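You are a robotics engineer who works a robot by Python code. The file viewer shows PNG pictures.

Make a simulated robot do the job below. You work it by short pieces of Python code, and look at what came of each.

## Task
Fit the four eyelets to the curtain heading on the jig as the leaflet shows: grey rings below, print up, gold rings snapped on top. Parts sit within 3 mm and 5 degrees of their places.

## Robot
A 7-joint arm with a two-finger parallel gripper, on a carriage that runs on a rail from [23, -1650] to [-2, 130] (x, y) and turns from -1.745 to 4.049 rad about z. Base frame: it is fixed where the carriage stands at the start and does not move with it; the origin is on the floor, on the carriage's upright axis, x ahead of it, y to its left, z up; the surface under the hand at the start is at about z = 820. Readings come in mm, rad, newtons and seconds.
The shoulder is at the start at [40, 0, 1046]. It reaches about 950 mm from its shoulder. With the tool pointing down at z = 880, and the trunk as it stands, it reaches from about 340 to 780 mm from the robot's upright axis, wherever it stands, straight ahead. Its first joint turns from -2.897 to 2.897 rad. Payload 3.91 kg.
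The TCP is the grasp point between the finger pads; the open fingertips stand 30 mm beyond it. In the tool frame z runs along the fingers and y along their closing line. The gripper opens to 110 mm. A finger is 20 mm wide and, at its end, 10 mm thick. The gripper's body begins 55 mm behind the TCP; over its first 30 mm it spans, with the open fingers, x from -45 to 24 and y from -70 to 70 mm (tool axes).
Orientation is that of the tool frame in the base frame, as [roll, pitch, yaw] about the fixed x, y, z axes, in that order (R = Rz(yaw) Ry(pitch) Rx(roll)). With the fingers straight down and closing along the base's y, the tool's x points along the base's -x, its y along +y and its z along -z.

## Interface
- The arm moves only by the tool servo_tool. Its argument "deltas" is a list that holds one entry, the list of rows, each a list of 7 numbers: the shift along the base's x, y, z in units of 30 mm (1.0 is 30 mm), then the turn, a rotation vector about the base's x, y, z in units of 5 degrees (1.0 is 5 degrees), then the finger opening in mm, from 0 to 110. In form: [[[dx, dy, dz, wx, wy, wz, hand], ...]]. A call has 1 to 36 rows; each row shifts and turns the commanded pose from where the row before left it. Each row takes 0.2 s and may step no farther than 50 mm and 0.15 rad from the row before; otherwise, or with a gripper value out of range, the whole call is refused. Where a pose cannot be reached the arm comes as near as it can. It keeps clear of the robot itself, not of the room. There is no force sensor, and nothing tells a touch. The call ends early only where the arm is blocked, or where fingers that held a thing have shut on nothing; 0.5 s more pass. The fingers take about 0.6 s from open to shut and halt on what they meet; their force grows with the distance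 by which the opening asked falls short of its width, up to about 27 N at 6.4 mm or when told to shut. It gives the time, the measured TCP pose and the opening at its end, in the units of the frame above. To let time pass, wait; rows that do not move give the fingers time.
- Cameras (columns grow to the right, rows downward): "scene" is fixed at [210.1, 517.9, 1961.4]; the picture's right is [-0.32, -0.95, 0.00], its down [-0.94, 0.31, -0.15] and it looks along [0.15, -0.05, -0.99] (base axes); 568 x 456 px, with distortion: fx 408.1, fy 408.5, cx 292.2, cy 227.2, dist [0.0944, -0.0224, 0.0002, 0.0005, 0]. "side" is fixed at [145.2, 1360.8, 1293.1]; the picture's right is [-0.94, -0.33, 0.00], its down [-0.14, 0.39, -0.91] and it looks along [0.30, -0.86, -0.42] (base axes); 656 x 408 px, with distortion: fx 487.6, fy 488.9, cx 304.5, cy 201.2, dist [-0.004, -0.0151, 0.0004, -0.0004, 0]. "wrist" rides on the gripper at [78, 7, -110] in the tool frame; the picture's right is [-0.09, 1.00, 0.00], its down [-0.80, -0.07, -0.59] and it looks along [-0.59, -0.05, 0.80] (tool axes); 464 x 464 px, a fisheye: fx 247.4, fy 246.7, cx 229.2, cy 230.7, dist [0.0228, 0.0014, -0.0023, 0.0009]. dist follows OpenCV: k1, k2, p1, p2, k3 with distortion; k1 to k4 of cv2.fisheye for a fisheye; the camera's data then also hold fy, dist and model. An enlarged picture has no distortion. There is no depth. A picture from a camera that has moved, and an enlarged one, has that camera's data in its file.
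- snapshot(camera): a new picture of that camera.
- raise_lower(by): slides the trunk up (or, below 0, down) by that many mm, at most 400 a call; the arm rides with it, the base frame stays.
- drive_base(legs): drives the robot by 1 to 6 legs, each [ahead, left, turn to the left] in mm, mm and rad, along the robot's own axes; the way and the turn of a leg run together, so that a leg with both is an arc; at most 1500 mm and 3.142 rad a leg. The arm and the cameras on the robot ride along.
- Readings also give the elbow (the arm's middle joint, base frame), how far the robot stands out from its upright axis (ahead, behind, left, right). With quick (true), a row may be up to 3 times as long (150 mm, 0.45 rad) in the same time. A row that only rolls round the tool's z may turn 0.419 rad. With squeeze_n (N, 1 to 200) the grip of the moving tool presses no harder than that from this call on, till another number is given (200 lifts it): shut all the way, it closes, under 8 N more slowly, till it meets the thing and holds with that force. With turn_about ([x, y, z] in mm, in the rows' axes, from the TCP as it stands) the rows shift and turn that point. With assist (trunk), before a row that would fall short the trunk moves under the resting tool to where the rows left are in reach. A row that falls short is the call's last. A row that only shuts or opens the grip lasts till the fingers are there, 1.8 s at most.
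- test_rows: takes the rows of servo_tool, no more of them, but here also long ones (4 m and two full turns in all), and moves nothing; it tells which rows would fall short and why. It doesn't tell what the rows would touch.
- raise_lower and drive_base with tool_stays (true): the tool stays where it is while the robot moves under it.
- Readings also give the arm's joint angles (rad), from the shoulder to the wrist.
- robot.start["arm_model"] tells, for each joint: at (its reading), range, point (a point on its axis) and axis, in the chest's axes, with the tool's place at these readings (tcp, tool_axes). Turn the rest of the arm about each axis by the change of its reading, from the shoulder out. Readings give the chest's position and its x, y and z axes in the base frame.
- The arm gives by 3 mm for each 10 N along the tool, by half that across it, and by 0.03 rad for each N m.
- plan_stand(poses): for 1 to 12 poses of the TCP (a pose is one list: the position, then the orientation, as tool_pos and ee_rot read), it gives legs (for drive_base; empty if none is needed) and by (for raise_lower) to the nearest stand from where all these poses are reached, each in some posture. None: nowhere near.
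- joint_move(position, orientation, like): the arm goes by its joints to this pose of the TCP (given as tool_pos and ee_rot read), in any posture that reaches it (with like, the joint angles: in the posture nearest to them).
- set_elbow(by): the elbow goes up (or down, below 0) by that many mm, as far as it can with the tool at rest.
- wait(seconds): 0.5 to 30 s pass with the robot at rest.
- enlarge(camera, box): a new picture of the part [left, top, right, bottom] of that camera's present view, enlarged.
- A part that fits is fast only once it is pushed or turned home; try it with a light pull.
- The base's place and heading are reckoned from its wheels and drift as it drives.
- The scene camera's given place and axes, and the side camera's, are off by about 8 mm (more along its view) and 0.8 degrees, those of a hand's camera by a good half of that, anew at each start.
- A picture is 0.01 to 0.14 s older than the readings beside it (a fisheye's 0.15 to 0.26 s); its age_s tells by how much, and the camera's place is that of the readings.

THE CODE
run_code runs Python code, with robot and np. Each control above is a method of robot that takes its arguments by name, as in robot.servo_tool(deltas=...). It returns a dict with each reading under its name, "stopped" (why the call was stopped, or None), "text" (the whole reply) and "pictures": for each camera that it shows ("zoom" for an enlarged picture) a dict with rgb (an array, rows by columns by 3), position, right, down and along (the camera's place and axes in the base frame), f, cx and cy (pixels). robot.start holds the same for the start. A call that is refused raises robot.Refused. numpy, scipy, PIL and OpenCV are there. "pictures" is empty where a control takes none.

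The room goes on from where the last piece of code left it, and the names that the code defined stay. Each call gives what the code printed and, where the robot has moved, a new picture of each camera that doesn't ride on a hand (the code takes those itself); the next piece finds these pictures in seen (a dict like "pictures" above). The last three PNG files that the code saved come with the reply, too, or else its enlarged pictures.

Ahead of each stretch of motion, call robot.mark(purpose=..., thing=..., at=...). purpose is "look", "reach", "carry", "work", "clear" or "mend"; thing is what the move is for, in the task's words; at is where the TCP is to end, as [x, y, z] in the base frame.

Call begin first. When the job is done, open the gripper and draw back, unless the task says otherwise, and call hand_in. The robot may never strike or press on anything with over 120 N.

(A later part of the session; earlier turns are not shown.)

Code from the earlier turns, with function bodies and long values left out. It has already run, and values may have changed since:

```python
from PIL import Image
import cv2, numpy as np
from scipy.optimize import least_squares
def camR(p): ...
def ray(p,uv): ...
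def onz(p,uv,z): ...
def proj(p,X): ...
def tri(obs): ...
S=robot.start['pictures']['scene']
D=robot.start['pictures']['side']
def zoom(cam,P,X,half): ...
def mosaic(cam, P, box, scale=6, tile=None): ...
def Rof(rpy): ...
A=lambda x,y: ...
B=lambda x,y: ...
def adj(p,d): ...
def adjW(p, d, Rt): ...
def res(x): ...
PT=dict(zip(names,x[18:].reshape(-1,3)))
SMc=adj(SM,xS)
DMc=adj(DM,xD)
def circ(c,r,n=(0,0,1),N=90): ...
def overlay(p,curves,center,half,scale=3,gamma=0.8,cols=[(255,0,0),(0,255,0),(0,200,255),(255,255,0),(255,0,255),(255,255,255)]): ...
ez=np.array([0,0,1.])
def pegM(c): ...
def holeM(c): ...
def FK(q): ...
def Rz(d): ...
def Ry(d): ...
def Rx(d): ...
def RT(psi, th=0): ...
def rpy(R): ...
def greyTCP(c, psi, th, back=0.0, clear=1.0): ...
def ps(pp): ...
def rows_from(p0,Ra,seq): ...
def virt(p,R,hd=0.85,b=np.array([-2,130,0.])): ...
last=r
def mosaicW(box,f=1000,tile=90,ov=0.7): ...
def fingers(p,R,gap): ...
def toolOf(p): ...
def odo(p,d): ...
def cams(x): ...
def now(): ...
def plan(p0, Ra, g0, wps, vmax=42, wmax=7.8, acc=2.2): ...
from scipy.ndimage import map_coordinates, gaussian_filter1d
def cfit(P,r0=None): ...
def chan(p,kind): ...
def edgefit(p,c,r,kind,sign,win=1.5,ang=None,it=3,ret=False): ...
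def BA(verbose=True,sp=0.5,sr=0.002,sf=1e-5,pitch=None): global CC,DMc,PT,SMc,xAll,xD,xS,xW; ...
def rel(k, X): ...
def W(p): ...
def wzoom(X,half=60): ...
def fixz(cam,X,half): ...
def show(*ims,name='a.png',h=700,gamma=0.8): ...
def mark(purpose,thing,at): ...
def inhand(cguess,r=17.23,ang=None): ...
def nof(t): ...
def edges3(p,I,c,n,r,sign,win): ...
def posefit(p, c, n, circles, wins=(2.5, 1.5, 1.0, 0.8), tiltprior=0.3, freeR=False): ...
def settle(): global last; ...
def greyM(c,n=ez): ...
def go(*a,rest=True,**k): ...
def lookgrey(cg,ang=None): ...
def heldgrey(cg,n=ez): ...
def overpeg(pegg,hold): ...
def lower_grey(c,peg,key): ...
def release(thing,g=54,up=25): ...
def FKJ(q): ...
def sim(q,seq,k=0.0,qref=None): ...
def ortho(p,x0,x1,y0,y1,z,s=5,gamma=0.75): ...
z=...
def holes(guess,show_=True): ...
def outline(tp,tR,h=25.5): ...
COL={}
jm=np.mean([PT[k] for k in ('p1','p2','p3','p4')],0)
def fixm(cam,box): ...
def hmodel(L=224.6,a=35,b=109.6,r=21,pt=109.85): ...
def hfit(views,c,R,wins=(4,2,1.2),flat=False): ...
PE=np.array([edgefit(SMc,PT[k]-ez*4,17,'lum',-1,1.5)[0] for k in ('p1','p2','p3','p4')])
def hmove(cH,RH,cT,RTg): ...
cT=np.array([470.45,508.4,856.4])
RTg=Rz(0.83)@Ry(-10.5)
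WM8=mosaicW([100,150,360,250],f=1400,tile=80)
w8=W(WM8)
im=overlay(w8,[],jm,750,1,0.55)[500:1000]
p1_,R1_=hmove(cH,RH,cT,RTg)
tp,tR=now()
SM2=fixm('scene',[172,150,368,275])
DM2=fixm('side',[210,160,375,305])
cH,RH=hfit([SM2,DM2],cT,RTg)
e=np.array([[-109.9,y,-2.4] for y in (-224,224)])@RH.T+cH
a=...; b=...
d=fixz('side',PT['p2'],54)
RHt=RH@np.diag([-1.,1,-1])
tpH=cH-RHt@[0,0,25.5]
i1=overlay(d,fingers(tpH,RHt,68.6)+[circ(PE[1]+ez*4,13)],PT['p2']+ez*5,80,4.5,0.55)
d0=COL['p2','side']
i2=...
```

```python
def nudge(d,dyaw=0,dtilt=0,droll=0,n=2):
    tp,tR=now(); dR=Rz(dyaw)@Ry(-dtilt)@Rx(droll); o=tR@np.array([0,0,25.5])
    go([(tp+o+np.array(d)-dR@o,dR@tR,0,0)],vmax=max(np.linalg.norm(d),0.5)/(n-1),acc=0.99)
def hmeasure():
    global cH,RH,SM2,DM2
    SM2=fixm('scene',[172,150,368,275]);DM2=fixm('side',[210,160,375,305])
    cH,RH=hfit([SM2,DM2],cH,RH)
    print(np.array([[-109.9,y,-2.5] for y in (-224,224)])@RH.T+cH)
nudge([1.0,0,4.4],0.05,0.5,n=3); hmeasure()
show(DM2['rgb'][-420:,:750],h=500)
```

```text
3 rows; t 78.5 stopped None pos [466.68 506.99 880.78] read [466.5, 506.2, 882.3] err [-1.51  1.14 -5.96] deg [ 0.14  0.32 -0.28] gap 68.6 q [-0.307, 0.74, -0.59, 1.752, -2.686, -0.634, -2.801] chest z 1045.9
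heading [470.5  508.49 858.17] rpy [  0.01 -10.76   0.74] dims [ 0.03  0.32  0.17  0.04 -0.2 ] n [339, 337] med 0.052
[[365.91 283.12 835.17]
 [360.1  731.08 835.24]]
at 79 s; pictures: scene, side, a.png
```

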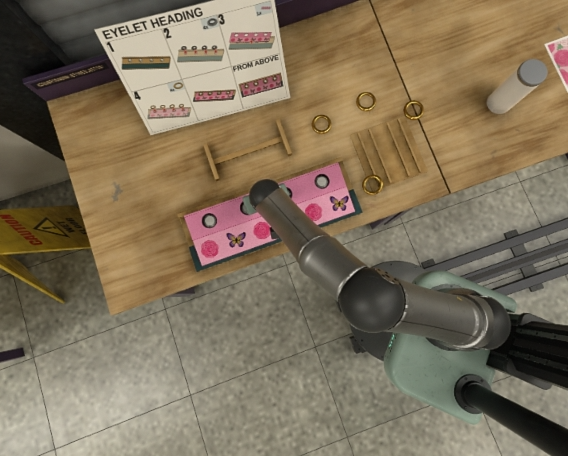

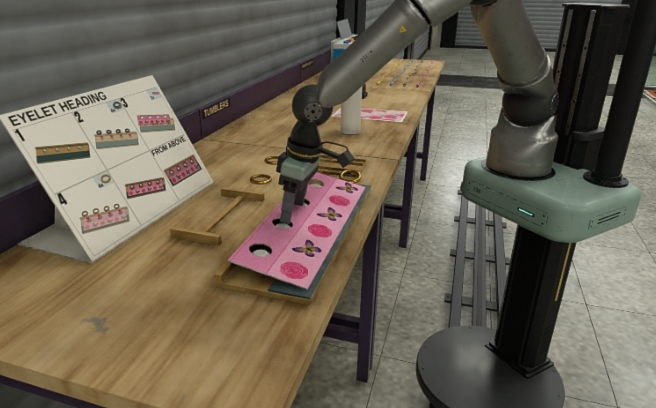

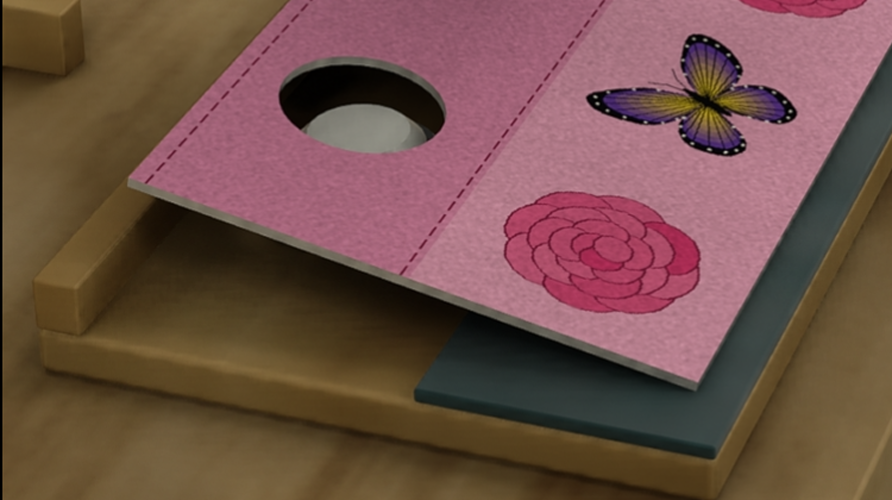

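```python
p,R=now(); mark('clear','curtain heading',p+ez*25)
go([(p+ez*25,R,82,0)],head=[82,82],acc=1.2,vmax=25)
cH=np.array([472.5,508.4,838.]);RH=Rz(0.78)
hmeasure()
show(SM2,DM2,h=750)
```

```text
5 rows; t 80.7 stopped None pos [469.05 507.46 906.96] read [469.3, 507.4, 908.3] err [1.98 0.56 1.18] deg [ 0.1  -0.11  0.06] gap 82.5 q [-0.325, 0.705, -0.618, 1.735, -2.71, -0.686, -2.784] chest z 1045.9
heading [471.93 507.97 837.81] rpy [ 0.01 -0.04  0.56] dims [ 0.    0.31  0.13 -0.02 -0.18] n [312, 243] med 0.056
[[364.22 282.91 835.19]
 [359.86 730.89 835.26]]
at 81 s; pictures: scene, side
```

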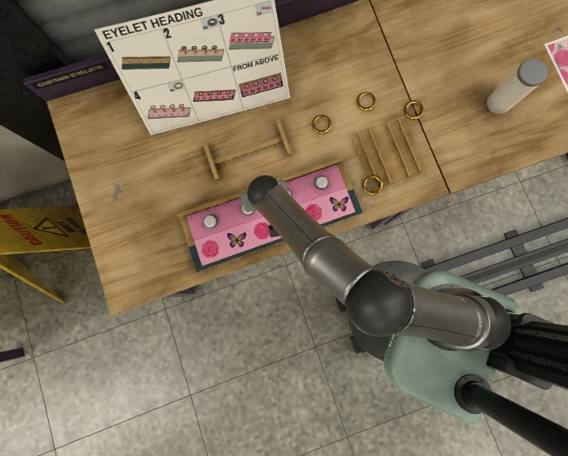

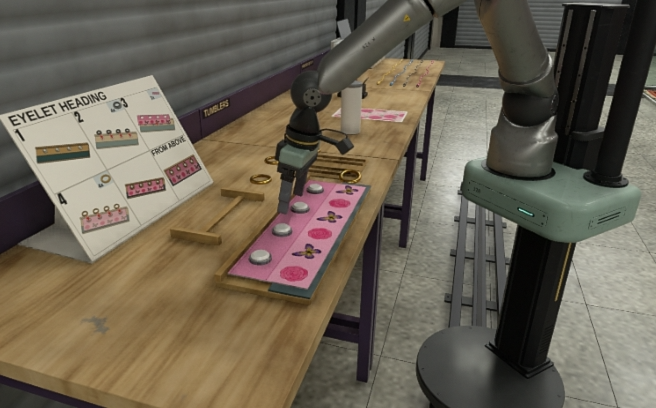

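```python
o4=tri([(dict(S,**{k:SMc[k] for k in ('position','right','down','along')}),(321,124)),(dict(D,**{k:DMc[k] for k in ('position','right','down','along')}),(261,179))])[0];print(o4)
PT['o4']=np.r_[o4[:2],822.4]
rows_=[[],[]];GZ={}
for k in ('o1','o2','o3','o4'):
    for i,(cam,half) in enumerate((('scene',47),('side',54))):
        d=fixz(cam,PT[k],half);GZ[k,cam]=d
        rows_[i].append(overlay(d,[],PT[k],80,3))
d=robot.enlarge(camera='side',box=[50,150,160,218])['pictures']['zoom']
Image.fromarray(np.vstack([np.hstack(r_) for r_ in rows_])).save('c.png')
show(DM2,d['rgb'][100:280,230:420],h=800,name='b.png')
```

```text
[642.45 283.5  823.56]
at 81 s; pictures: c.png, b.png
```

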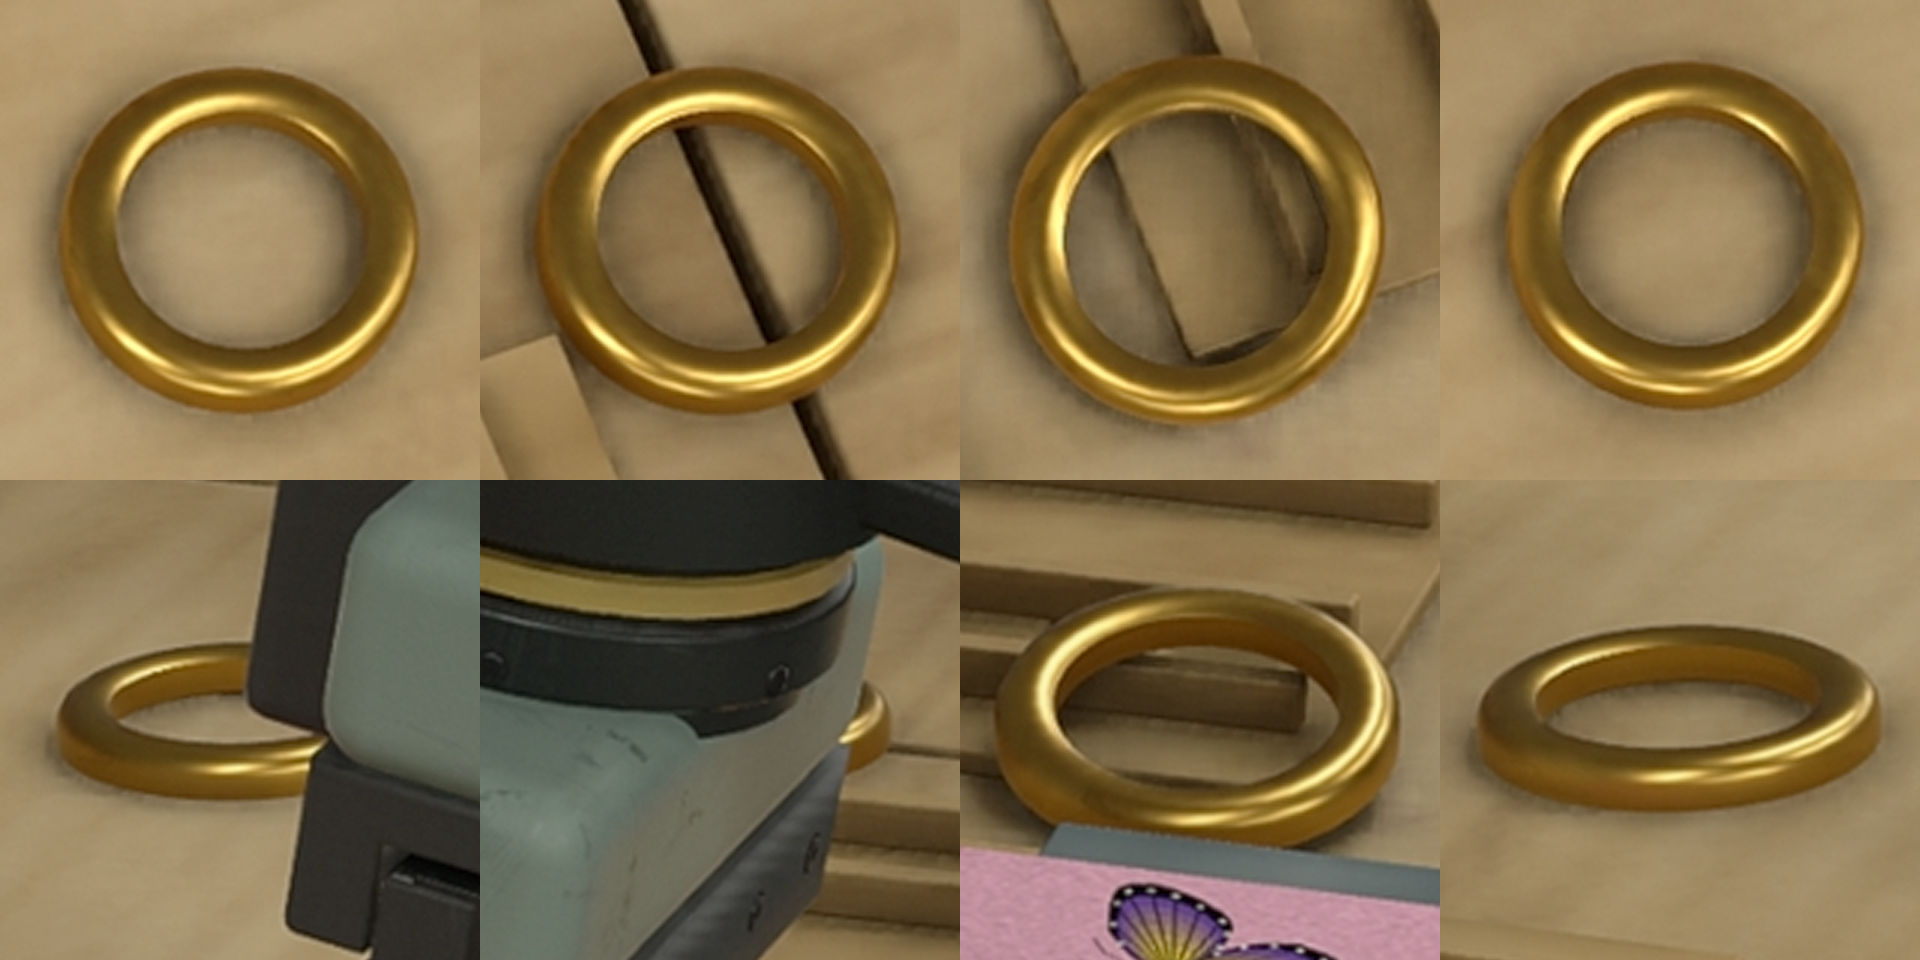

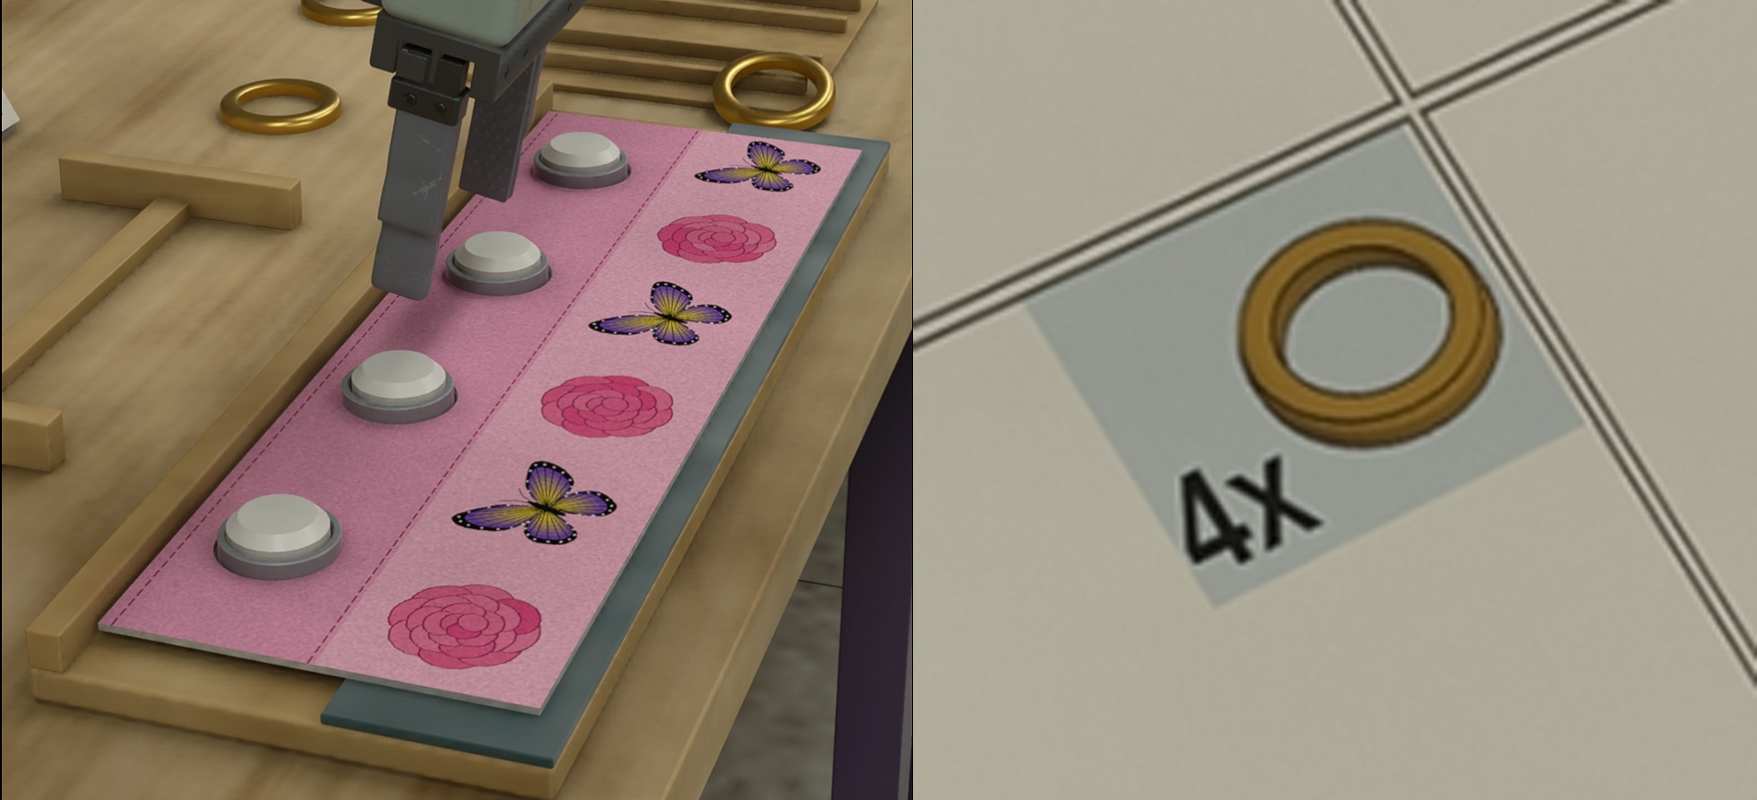

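View /workdir/runs/start0/c.png

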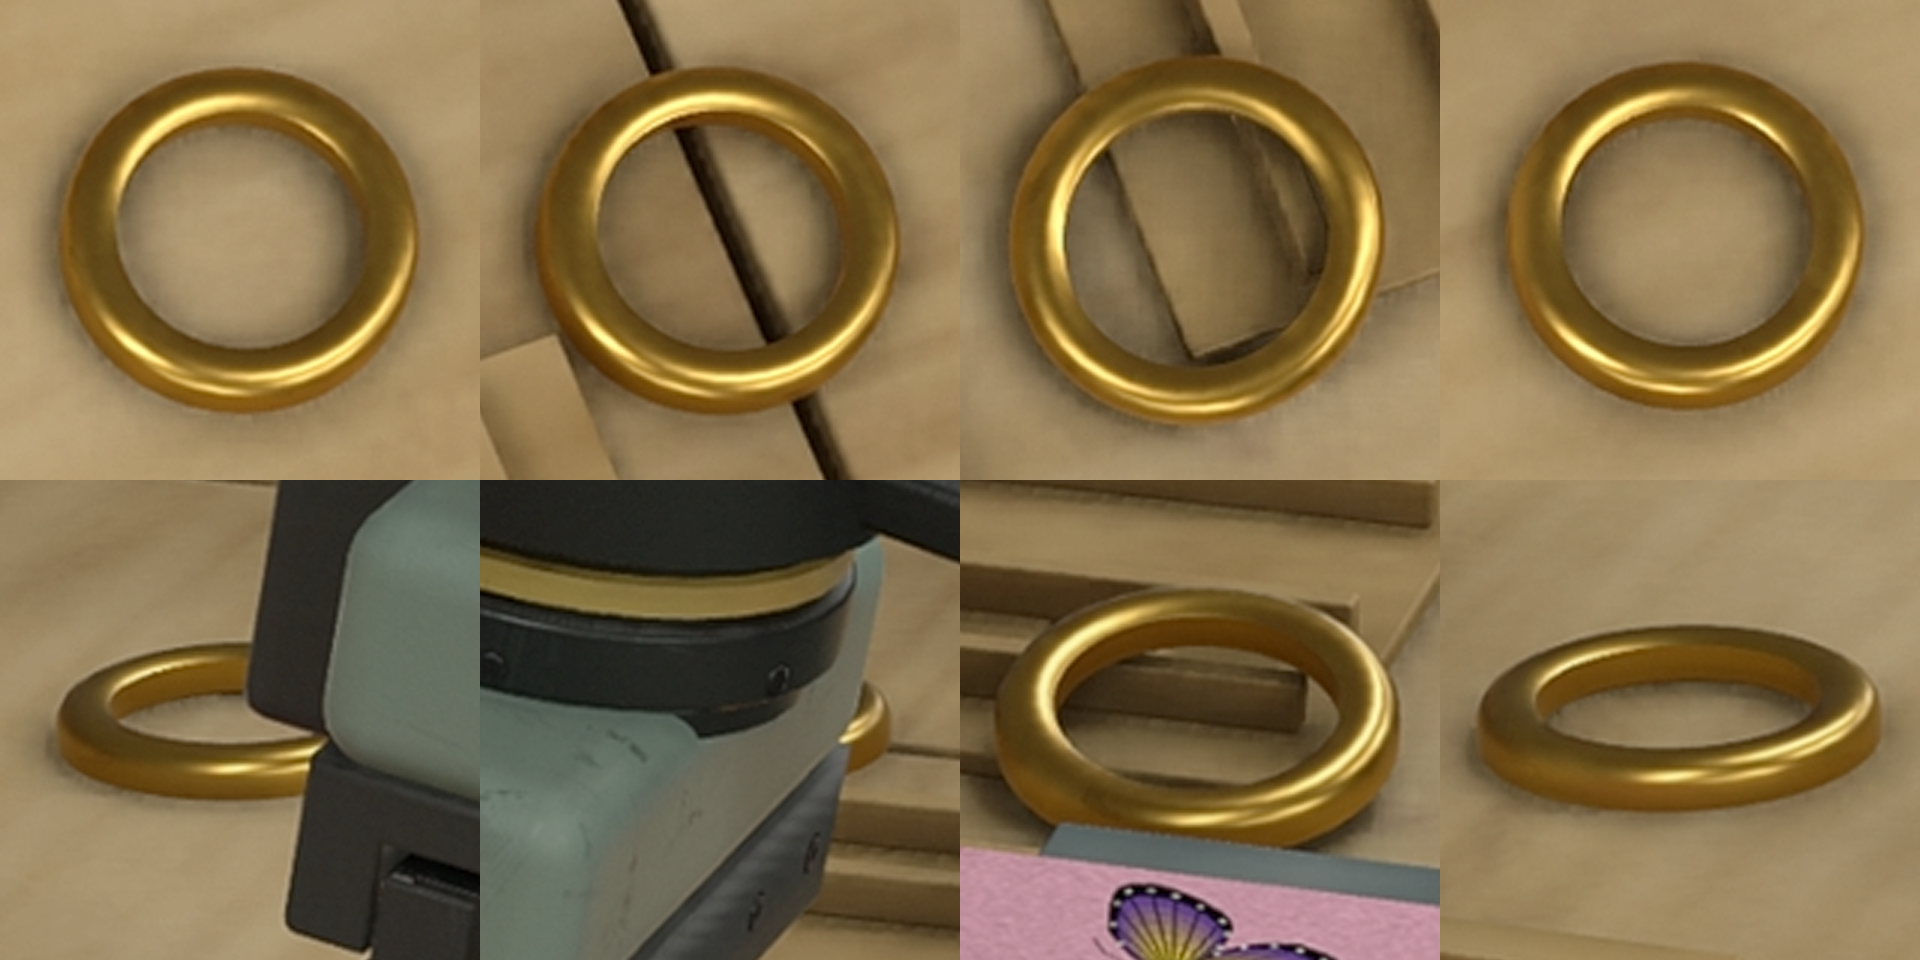

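```python
GD=dict(ro=29.,ri=20.7,h1=4.5,H=7.,rt=27.5,rti=22.)
def goldd(p,d,c,n,G):
    def rad(h):
        cc=c+n*h;X=p['position']+d*((cc-p['position'])@n/(d@n))[:,None];return np.linalg.norm(X-cc,axis=1)
    r0,rm,r1,r2=rad(0.3),rad(G['h1']/2),rad(G['h1']),rad(G['H'])
    return np.min([r0-G['ro'],rm-G['ro'],r1-G['ro'],r2-G['rt']],0),np.max([r0-G['ri'],r1-G['ri'],r2-G['rti']],0)
def goldch(p):
    a=cv2.GaussianBlur(p['rgb'].astype(np.float32),(0,0),0.8); return (a[...,1]-a[...,2])/(a[...,1]+a[...,2]+6)
def goldfit(views,c,n=ez,wins=(3,1.5,1.0),dims=False,tp_=1e-3,zp=0,inner=True,draw=False,quiet=False):
    Is=[goldch(p) for p in views]; v=np.r_[c,n[0]/n[2],n[1]/n[2],0,0,0,0]; v0=v.copy()
    Gof=lambda v:dict(GD,ro=GD['ro']+v[5],ri=GD['ri']+v[6],h1=GD['h1']+v[7],H=GD['H']+v[8])
    for win in wins:
        E=[];n=nof(v[3:5]);c=v[:3]
        for p,I in zip(views,Is):
            U=circ([0,0,0],1,n,120);ee=[]
            for i,(r,sg) in enumerate(((29,-1),(20.7,1))):
                rr=np.arange(r-9,r+9,0.06);X=c+n*3+U[:,None]*rr[None,:,None];uv=proj(p,X.reshape(-1,3))
                dd=goldd(p,ray(p,uv),c,n,Gof(v))[i].reshape(120,-1)
                val=map_coordinates(I,[uv[:,1],uv[:,0]],order=1,mode='nearest').reshape(120,-1)
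                g=gaussian_filter1d(val,3,axis=1,order=1,mode='nearest')*sg*(abs(dd)<win);j=g.argmax(1);k=np.arange(120)
                ok=(val[k,(j+sg*14).clip(0,len(rr)-1)]-val[k,(j-sg*14).clip(0,len(rr)-1)]>0.08)&(abs(dd[k,j])<win*0.9)
                if i==1 and not inner: ok[:]=False
                ee.append(uv.reshape(120,-1,2)[k,j][ok])
            E.append(ee)
        Rs=[[ray(p,e) if len(e) else np.zeros((0,3)) for e in ee] for p,ee in zip(views,E)]
        def f(v):
            out=[goldd(p,d[i],v[:3],nof(v[3:5]),Gof(v))[i] for p,d in zip(views,Rs) for i in (0,1)]
            return np.r_[np.concatenate(out)]
        def ff(v):
            r=f(v);sc=win/5;r=np.sign(r)*sc*np.sqrt(np.log1p((r/sc)**2))
            return np.r_[r,v[5:]*(0.2 if dims else 100),(v[3:5]-v0[3:5])*tp_,(v[2]-v0[2])*zp]
        s=least_squares(ff,v,x_scale=[1,1,1,.02,.02,1,1,1,1]);v=s.x
    n=nof(v[3:5])
    if not quiet: print('gold bottom',v[:3],'n',n.round(3).tolist(),'dims',v[5:],'N',[[len(e) for e in ee] for ee in E],'med',np.median(abs(f(v))).round(3))
    return v[:3],n
def goldM(c,n=ez): return [circ(c,GD['ro'],n),circ(c+n*GD['h1'],GD['ro'],n),circ(c,GD['ri'],n),circ(c+n*GD['H'],GD['rti'],n)]
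GP={}
for k in ('o4','o1','o2','o3'):
    vs=[GZ[k,'scene'],GZ[k,'side'] if k=='o4' else DMc]
    GP[k]=goldfit(vs,PT[k]-ez*2.5,ez if k!='o3' else nof([0,0.22]),dims=True)
c,n=GP['o3']
show(overlay(DMc,goldM(*GP['o3']),c,85,4),overlay(GZ['o4','side'],goldM(*GP['o4']),GP['o4'][0],85,4),ortho(SMc,360,490,140,275,831),h=640)
```

```text
gold bottom [643.19 282.29 819.45] n [-0.003, 0.006, 1.0] dims [-0.58 -0.28  0.23 -0.23] N [[119, 120], [75, 118]] med 0.187
gold bottom [665.41 135.87 819.39] n [-0.003, 0.007, 1.0] dims [-0.67 -0.15  0.59 -0.35] N [[120, 119], [73, 113]] med 0.222
gold bottom [594.07  15.84 819.71] n [0.007, 0.012, 1.0] dims [-0.67 -0.29  0.58 -0.47] N [[120, 113], [62, 99]] med 0.239
gold bottom [422.94 207.18 828.1 ] n [-0.002, 0.251, 0.968] dims [-0.51 -0.51 -1.53 -2.18] N [[120, 117], [73, 113]] med 0.199
at 81 s; pictures: a.png
```

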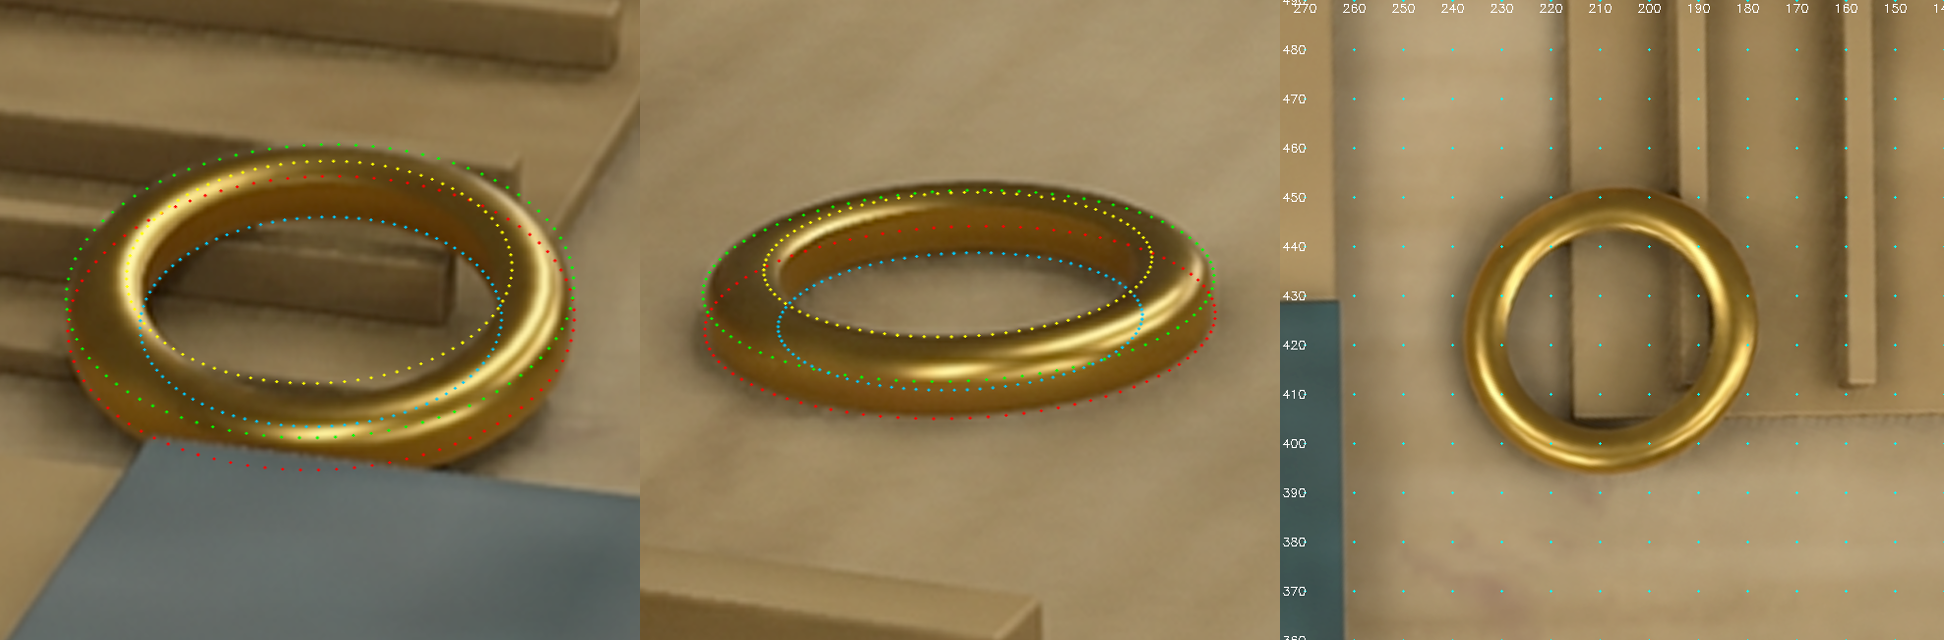

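```python
GD=dict(ro=29.,ri=20.6,h1=4.8,H=7.2,rt=27.5,rti=22.)
def goldch(p):
    a=cv2.GaussianBlur(p['rgb'].astype(np.float32),(0,0),0.8); return -a[...,2]/150
for k in ('o4','o3'):
    GP[k]=goldfit([GZ[k,'scene'],GZ[k,'side']],*GP[k],dims=k=='o4')
c,n=GP['o3']; Rg=RT(90,-14.5); pg=c+[1,-1.5,0]-Rg[:,2]*31.5
p,R=now()
s_=[(p+[-5,-30,22],R,70),(pg-Rg[:,2]*55,Rg,70),(pg,Rg,70),(pg+ez*55,Rg,0),(PT['p4']+ez*45,RT(25),0),(PT['p4']+ez*10,RT(25),0),(PT['p4']+ez*55,RT(25),0)]
for a,b in (('o4','p1'),('o1','p2'),('o2','p3')): s_+=[(PT[a]+ez*80,RT(5),0),(PT[a]+ez*28,RT(5),0),(PT[b]+ez*55,RT(10),0),(PT[b]+ez*10,RT(10),0)]
print(robot.test_rows(deltas=[rows_from(p,R,s_)])['text'])
mark('reach','gold ring',pg)
go([(p+[-5,-30,18],RT(170,-10),80,25),(pg-Rg[:,2]*58,Rg,70,30),(pg-Rg[:,2]*22,Rg,70,0,18)])
def lookgold(c,n=ez,zp=5,tp_=3):
    z=wzoom(c,65); c1,n1=goldfit([z],c,n,wins=(4,2,1),zp=zp,tp_=tp_); goldfit([z],c1,n1,wins=(1.5,1))
    d=fixz('side',c+ez*12,54)
    show(overlay(z,goldM(c1,n1),c1,230,1.5),overlay(d,fingers(z['tp'],z['tR'],last['finger_gap'])+goldM(c1,n1)[:1],c+ez*12,140,2.5))
    print('tool',z['tp'],last['tool_pos'],'hold',z['tR'].T@(c1-z['tp']))
    return c1,n1
c1,n1=lookgold(c,n)
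```

```text
gold bottom [643.17 282.3  819.32] n [-0.004, 0.01, 1.0] dims [-0.34 -0.57  0.08  0.12] N [[116, 100], [82, 103]] med 0.16
gold bottom [423.3  207.37 827.95] n [-0.036, 0.237, 0.971] dims [-0.  0. -0. -0.] N [[103, 21], [35, 69]] med 0.253
every row is in reach
16 rows; t 84.6 stopped None pos [421.47 219.1  882.44] read [422.2, 219.9, 881.8] err [-2.83 -0.17  2.69] deg [0.07 0.14 0.21] gap 70.7 q [-0.349, 0.829, -1.15, 2.164, -2.395, -0.77, -1.997] chest z 1046.1
gold bottom [424.73 205.52 827.96] n [0.021, 0.1, 0.995] dims [-0.  0. -0. -0.] N [[57, 53]] med 0.296
gold bottom [424.82 206.87 829.74] n [0.015, 0.069, 0.997] dims [-0.  0. -0.  0.] N [[61, 53]] med 0.303
tool [421.4  219.03 882.59] [422.2, 219.9, 882.0] hold [ 0.49  3.37 56.28]
at 85 s; pictures: scene, side, a.png
```

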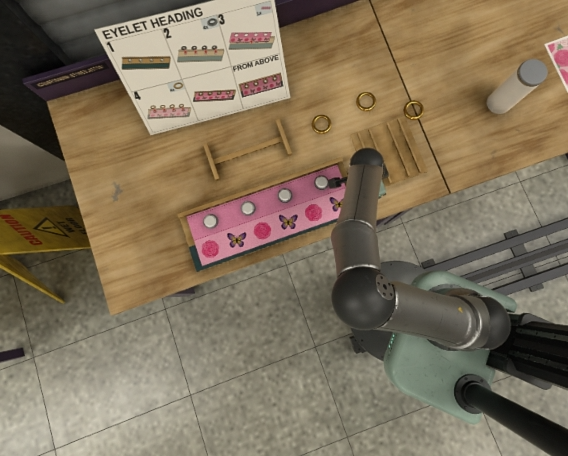

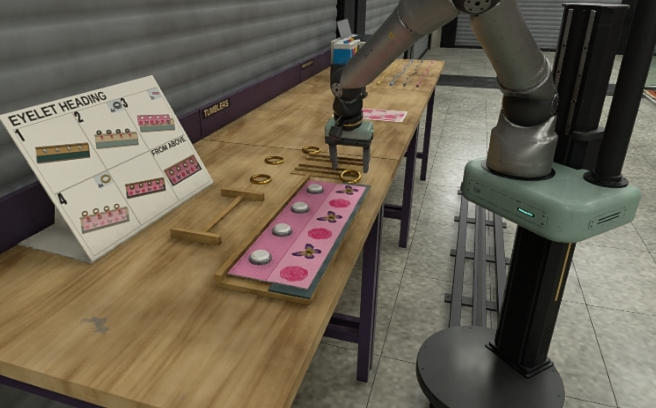

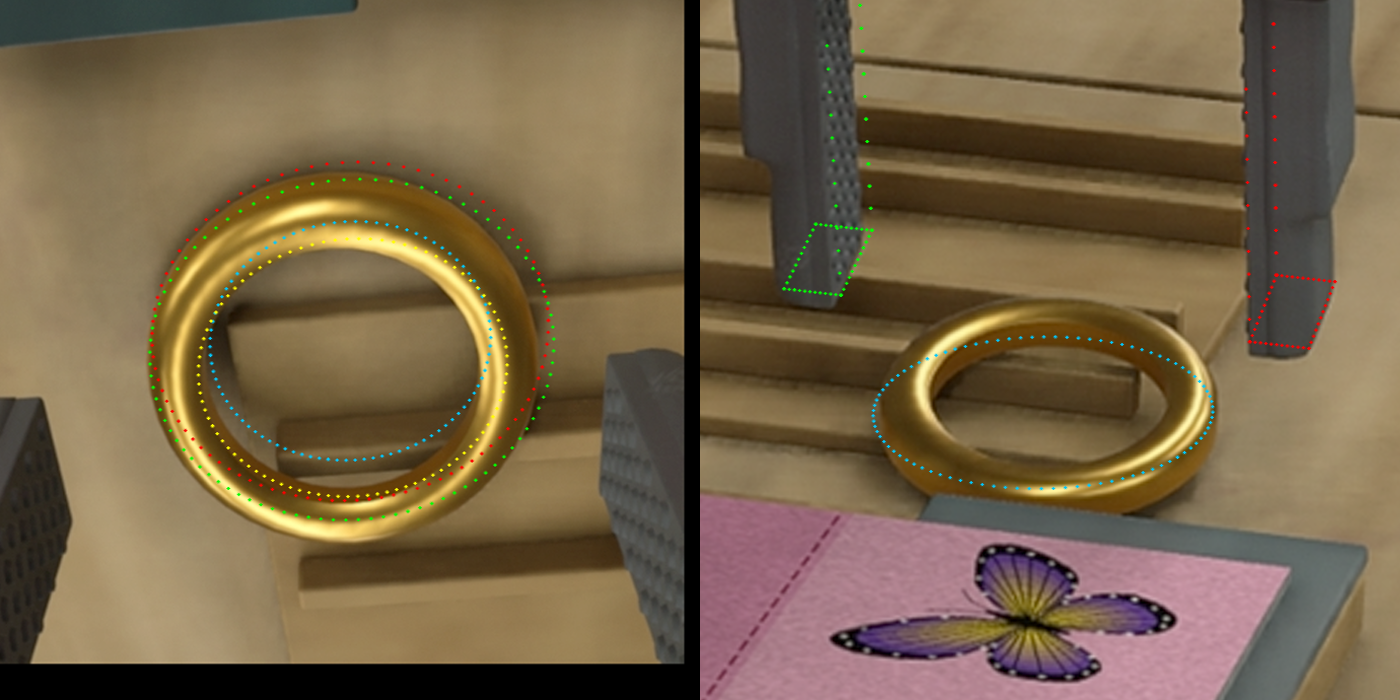

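```python
def goldch(p):
    a=cv2.GaussianBlur(p['rgb'].astype(np.float32),(0,0),0.8); return (a[...,1]-a[...,2])/(a[...,1]+a[...,2]+6)
c1,n1=lookgold(np.array([423,205.5,828.]),nof([-0.005,0.258]),zp=5,tp_=20)
```

```text
gold bottom [423.02 201.8  827.97] n [-0.037, 0.241, 0.97] dims [-0. -0.  0. -0.] N [[77, 111]] med 0.222
gold bottom [423.04 199.32 824.56] n [0.005, 0.292, 0.956] dims [-0.  0. -0.  0.] N [[107, 112]] med 0.182
tool [421.4  219.03 882.59] [422.2, 219.9, 882.0] hold [-3.11  1.64 57.19]
at 85 s; pictures: a.png
```

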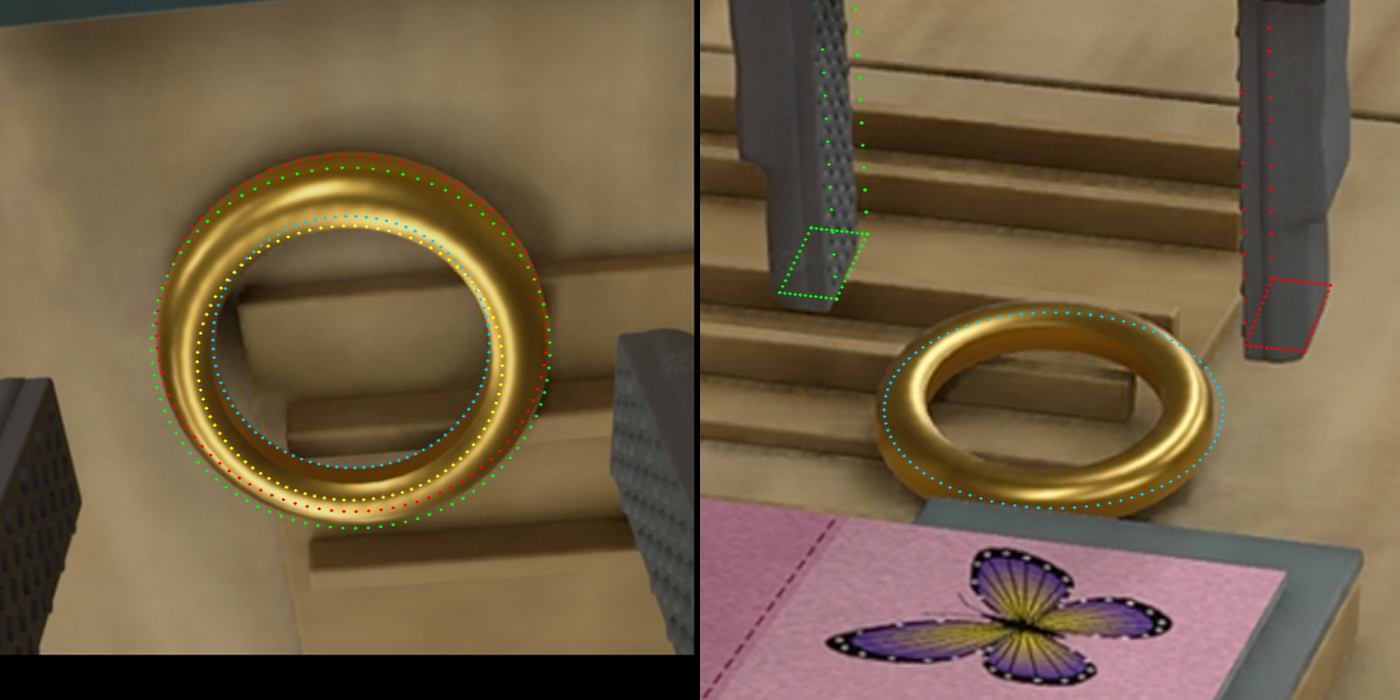

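```python
tp,tR=now(); pg=tp+tR@[-2.7,1.6,26.1]
go([(pg-tR[:,2]*14,tR,70,4),(pg,tR,70,0)],tail=[0,0],vmax=10)
tp,tR=now(); print(last['finger_gap'])
c1,n1=lookgold(tp+tR@[0,0,31.3],-tR[:,2],zp=0.3,tp_=10)
```

```text
7 rows; t 87.1 stopped None pos [421.79 209.42 856.1 ] read [422.6, 209.5, 857.6] err [-1.2  -0.51 -1.88] deg [ 0.12  0.18 -0.08] gap 55.4 q [-0.281, 0.852, -1.079, 2.176, -2.346, -0.705, -2.046] chest z 1046.1
55.4
gold bottom [421.23 200.83 824.99] n [-0.002, 0.277, 0.961] dims [-0.  0. -0. -0.] N [[108, 105]] med 0.262
gold bottom [421.31 200.46 824.09] n [0.043, 0.31, 0.95] dims [-0.  0. -0. -0.] N [[108, 102]] med 0.193
tool [421.78 209.42 856.1 ] [422.6, 209.5, 857.6] hold [-0.65 -0.42 32.27]
at 88 s; pictures: scene, side, a.png
```

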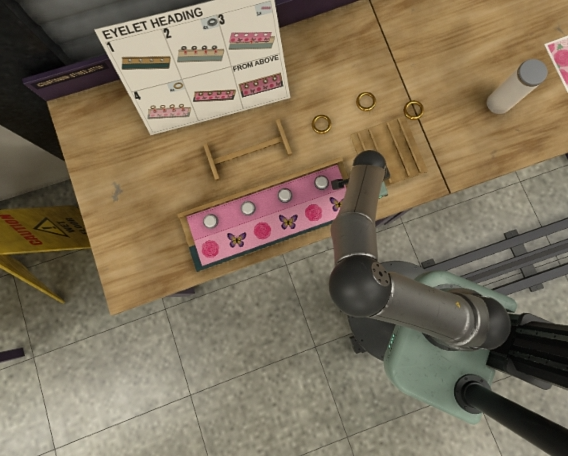

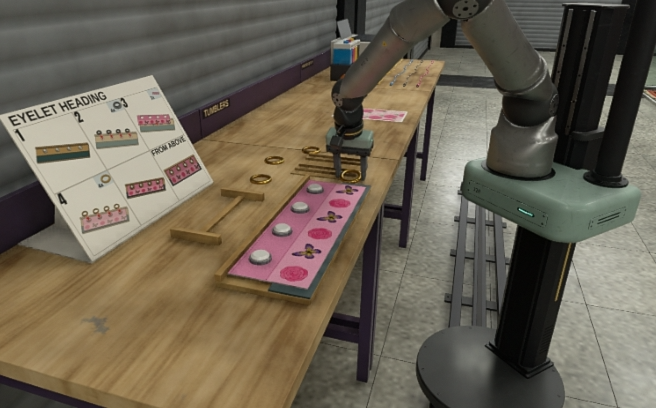

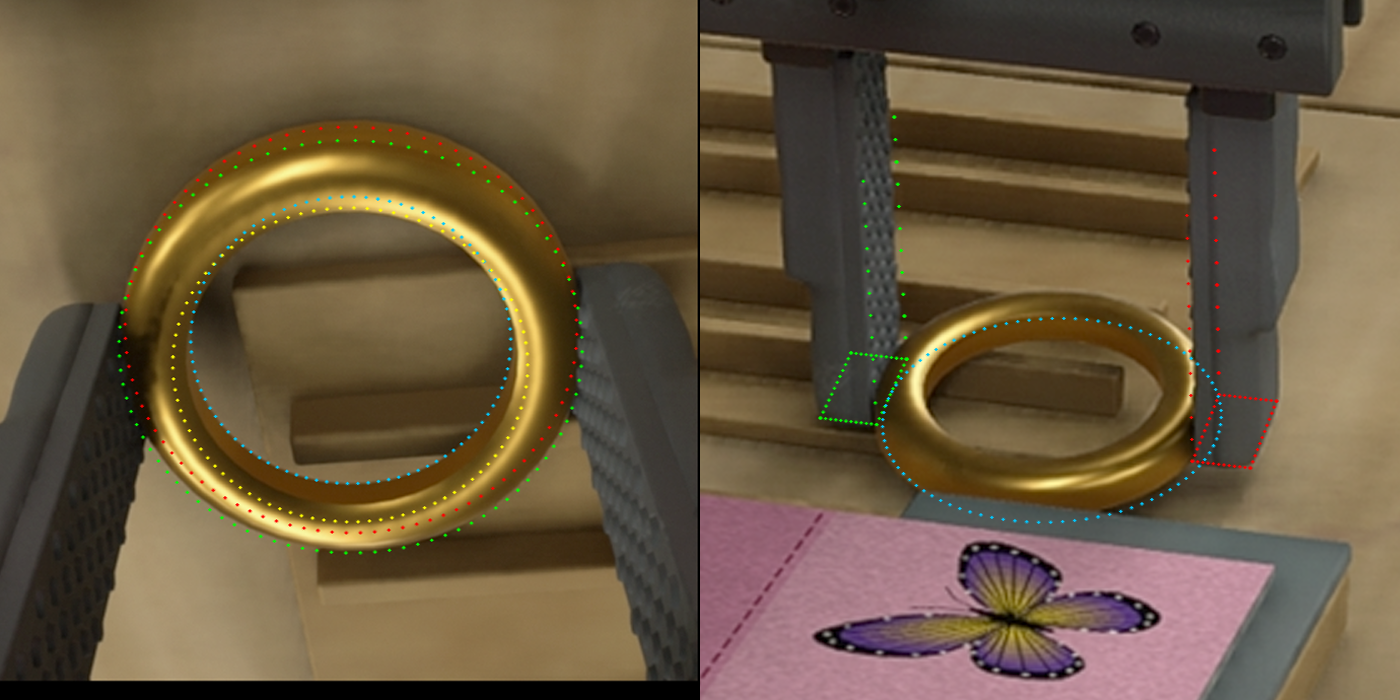

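```python
p,R=now(); hold=np.array([0.3,-0.3,31.]); Rp=RT(18)
colg=np.array([475.3,341.8,0]); tgt=colg+ez*857-Rp@hold
mark('carry','gold ring',colg+ez*838-Rp@hold)
go([(p-R[:,2]*18+ez*8,R,0,12,20),(p+[8,35,55],RT(75,-8),0,25),(tgt+[-3,-8,22],Rp,0,18),(tgt,Rp,0,0,14)])
def overcol(key,hold):
    global z,d
    tp,tR=now(); cg=tp+tR@hold
    z=wzoom(cg-ez*3,68); d=fixz('side',cg,54)
    print('tool',tp,last['tool_pos'],last['finger_gap'])
    show(overlay(z,[],cg-ez*3,200,2.2),overlay(d,[],cg-ez*3,110,4),h=880)
    return cg
cg=overcol('p4',hold)
```

```text
14 rows; t 90.8 stopped None pos [477.49 341.03 889.96] read [478.1, 341.6, 888.2] err [ 2.38 -0.39  1.96] deg [ 0.01  0.27 -0.07] gap 55.4 q [-0.4, 1.012, -1.232, 1.902, -2.044, -1.119, -0.771] chest z 1045.7
tool [477.62 341.28 890.25] [478.1, 341.8, 888.5] 55.4
at 91 s; pictures: scene, side, a.png
```

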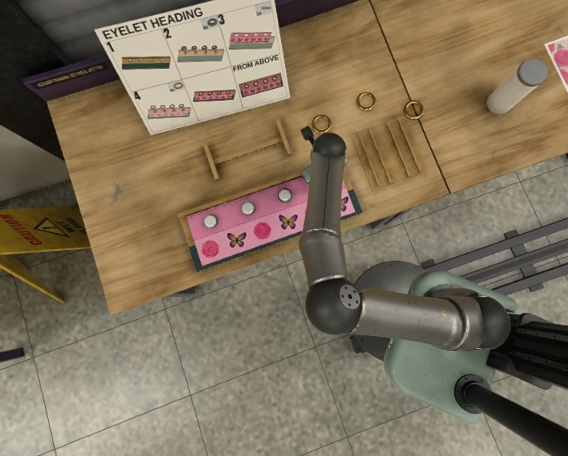

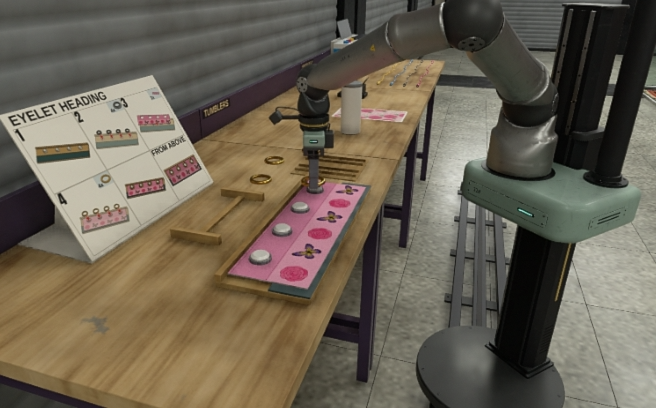

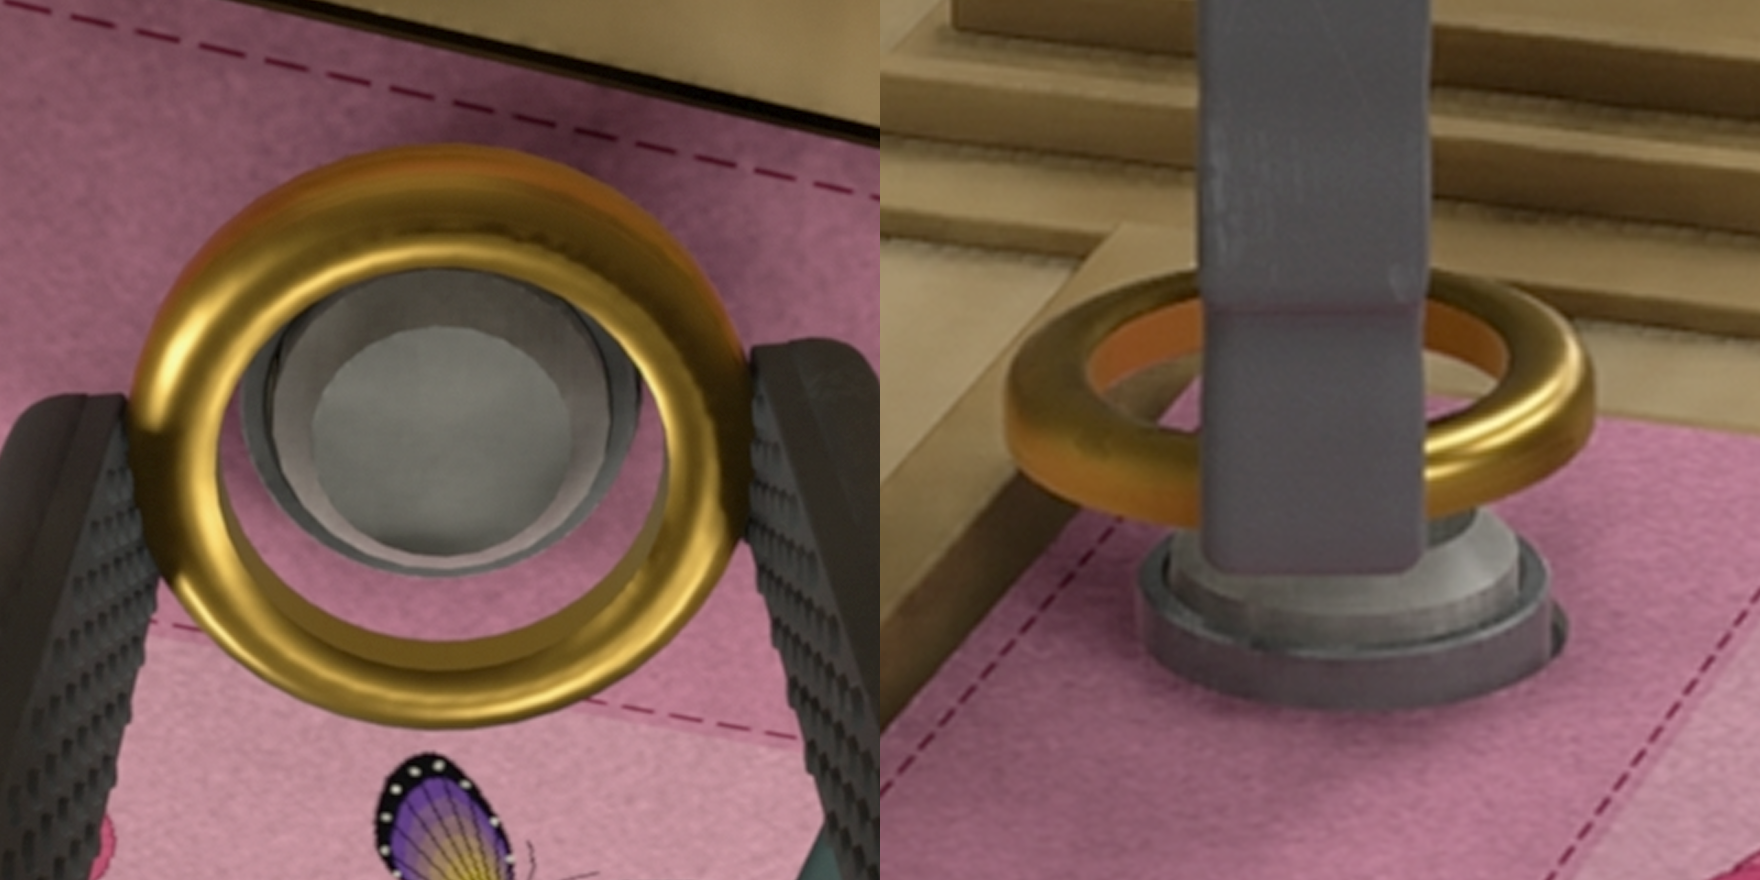

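```python
def chan(p,kind):
    a=p['rgb'].astype(np.float32)
    if kind=='lum': return a.mean(2)
    if kind=='blue': return a[...,2]
    if kind=='pink': return (a[...,0]+a[...,2])/2-a[...,1]
    if kind=='sat': return (a[...,0]-a[...,2])/(a[...,0]+a[...,2]+5)
    if kind=='gb': return a[...,1]-a[...,2]
def offs(key,cg):
    A=[];b=[];ims=[];out=[]
    for p,nm in ((z,'wrist'),(d,'side')):
        g0=np.r_[PT[key][:2],843.]+([1.5,-2,0] if nm=='wrist' else [0.5,0,0])
        v=g0-p['position'];az=np.degrees(np.arctan2(v[1],v[0]));lat=np.array([-np.sin(np.radians(az)),np.cos(np.radians(az)),0])
        if nm=='wrist':
            cc,rr,e=edgefit(p,g0,20.2,'pink',1,3.5,az+np.arange(-88,89,2),it=4)
        else:
            cc,rr,e=edgefit(p,g0-ez*5,20.3,'pink',1,2.0,az+180+np.arange(-88,89,2),it=4)
            t=[]
            for sg in (1,-1):
                rs=np.arange(18.6,22.5,0.05);X=np.array([g0-ez*h+lat*sg*rs[:,None] for h in (0.3,0.8,1.3)]).reshape(-1,3);uv=proj(p,X)
                val=map_coordinates(cv2.GaussianBlur(p['rgb'][...,0].astype(np.float32),(0,0),0.6),[uv[:,1],uv[:,0]],order=3).reshape(3,-1).mean(0);t.append(rs[np.gradient(val).argmax()])
            cc=g0+lat*(t[0]-t[1])/2;rr=np.mean(t)
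        c,n=goldfit([p],cg,ez,wins=(5,2.5,1.2),zp=2,tp_=3)
        hv=c-p['position'];hc=cc-p['position'];da=np.arctan2(hc[1],hc[0])-np.arctan2(hv[1],hv[0]);da=(da+np.pi)%(2*np.pi)-np.pi
        A.append(lat[:2]);b.append(da*np.linalg.norm(hc[:2]));print(nm,'collar',cc,round(rr,2),round(e,2),'lat',lat,round(b[-1],2))
        ims.append(overlay(p,goldM(c,n)+[circ(cc,rr)],cg-ez*3,200 if nm=='wrist' else 125,2 if nm=='wrist' else 3.2));out.append((c,n,cc))
    dl=np.linalg.solve(A,b);print('shift',dl);show(*ims,h=800);return dl,out
dl,out=offs('p4',cg-ez*1.2)
```

```text
gold bottom [476.82 341.35 858.11] n [0.038, 0.009, 0.999] dims [ 0.  0. -0. -0.] N [[109, 120]] med 0.176
wrist collar [473.64 341.05 843.  ] 20.28 0.05 lat [ 0.22 -0.98  0.  ] -0.41
gold bottom [479.07 342.23 858.04] n [0.071, 0.02, 0.997] dims [-0.  0.  0. -0.] N [[69, 36]] med 0.339
side collar [474.82 343.41 843.  ] 19.88 0.1 lat [0.95 0.31 0.  ] -3.66
shift [-3.72 -0.41]
at 91 s; pictures: a.png
```

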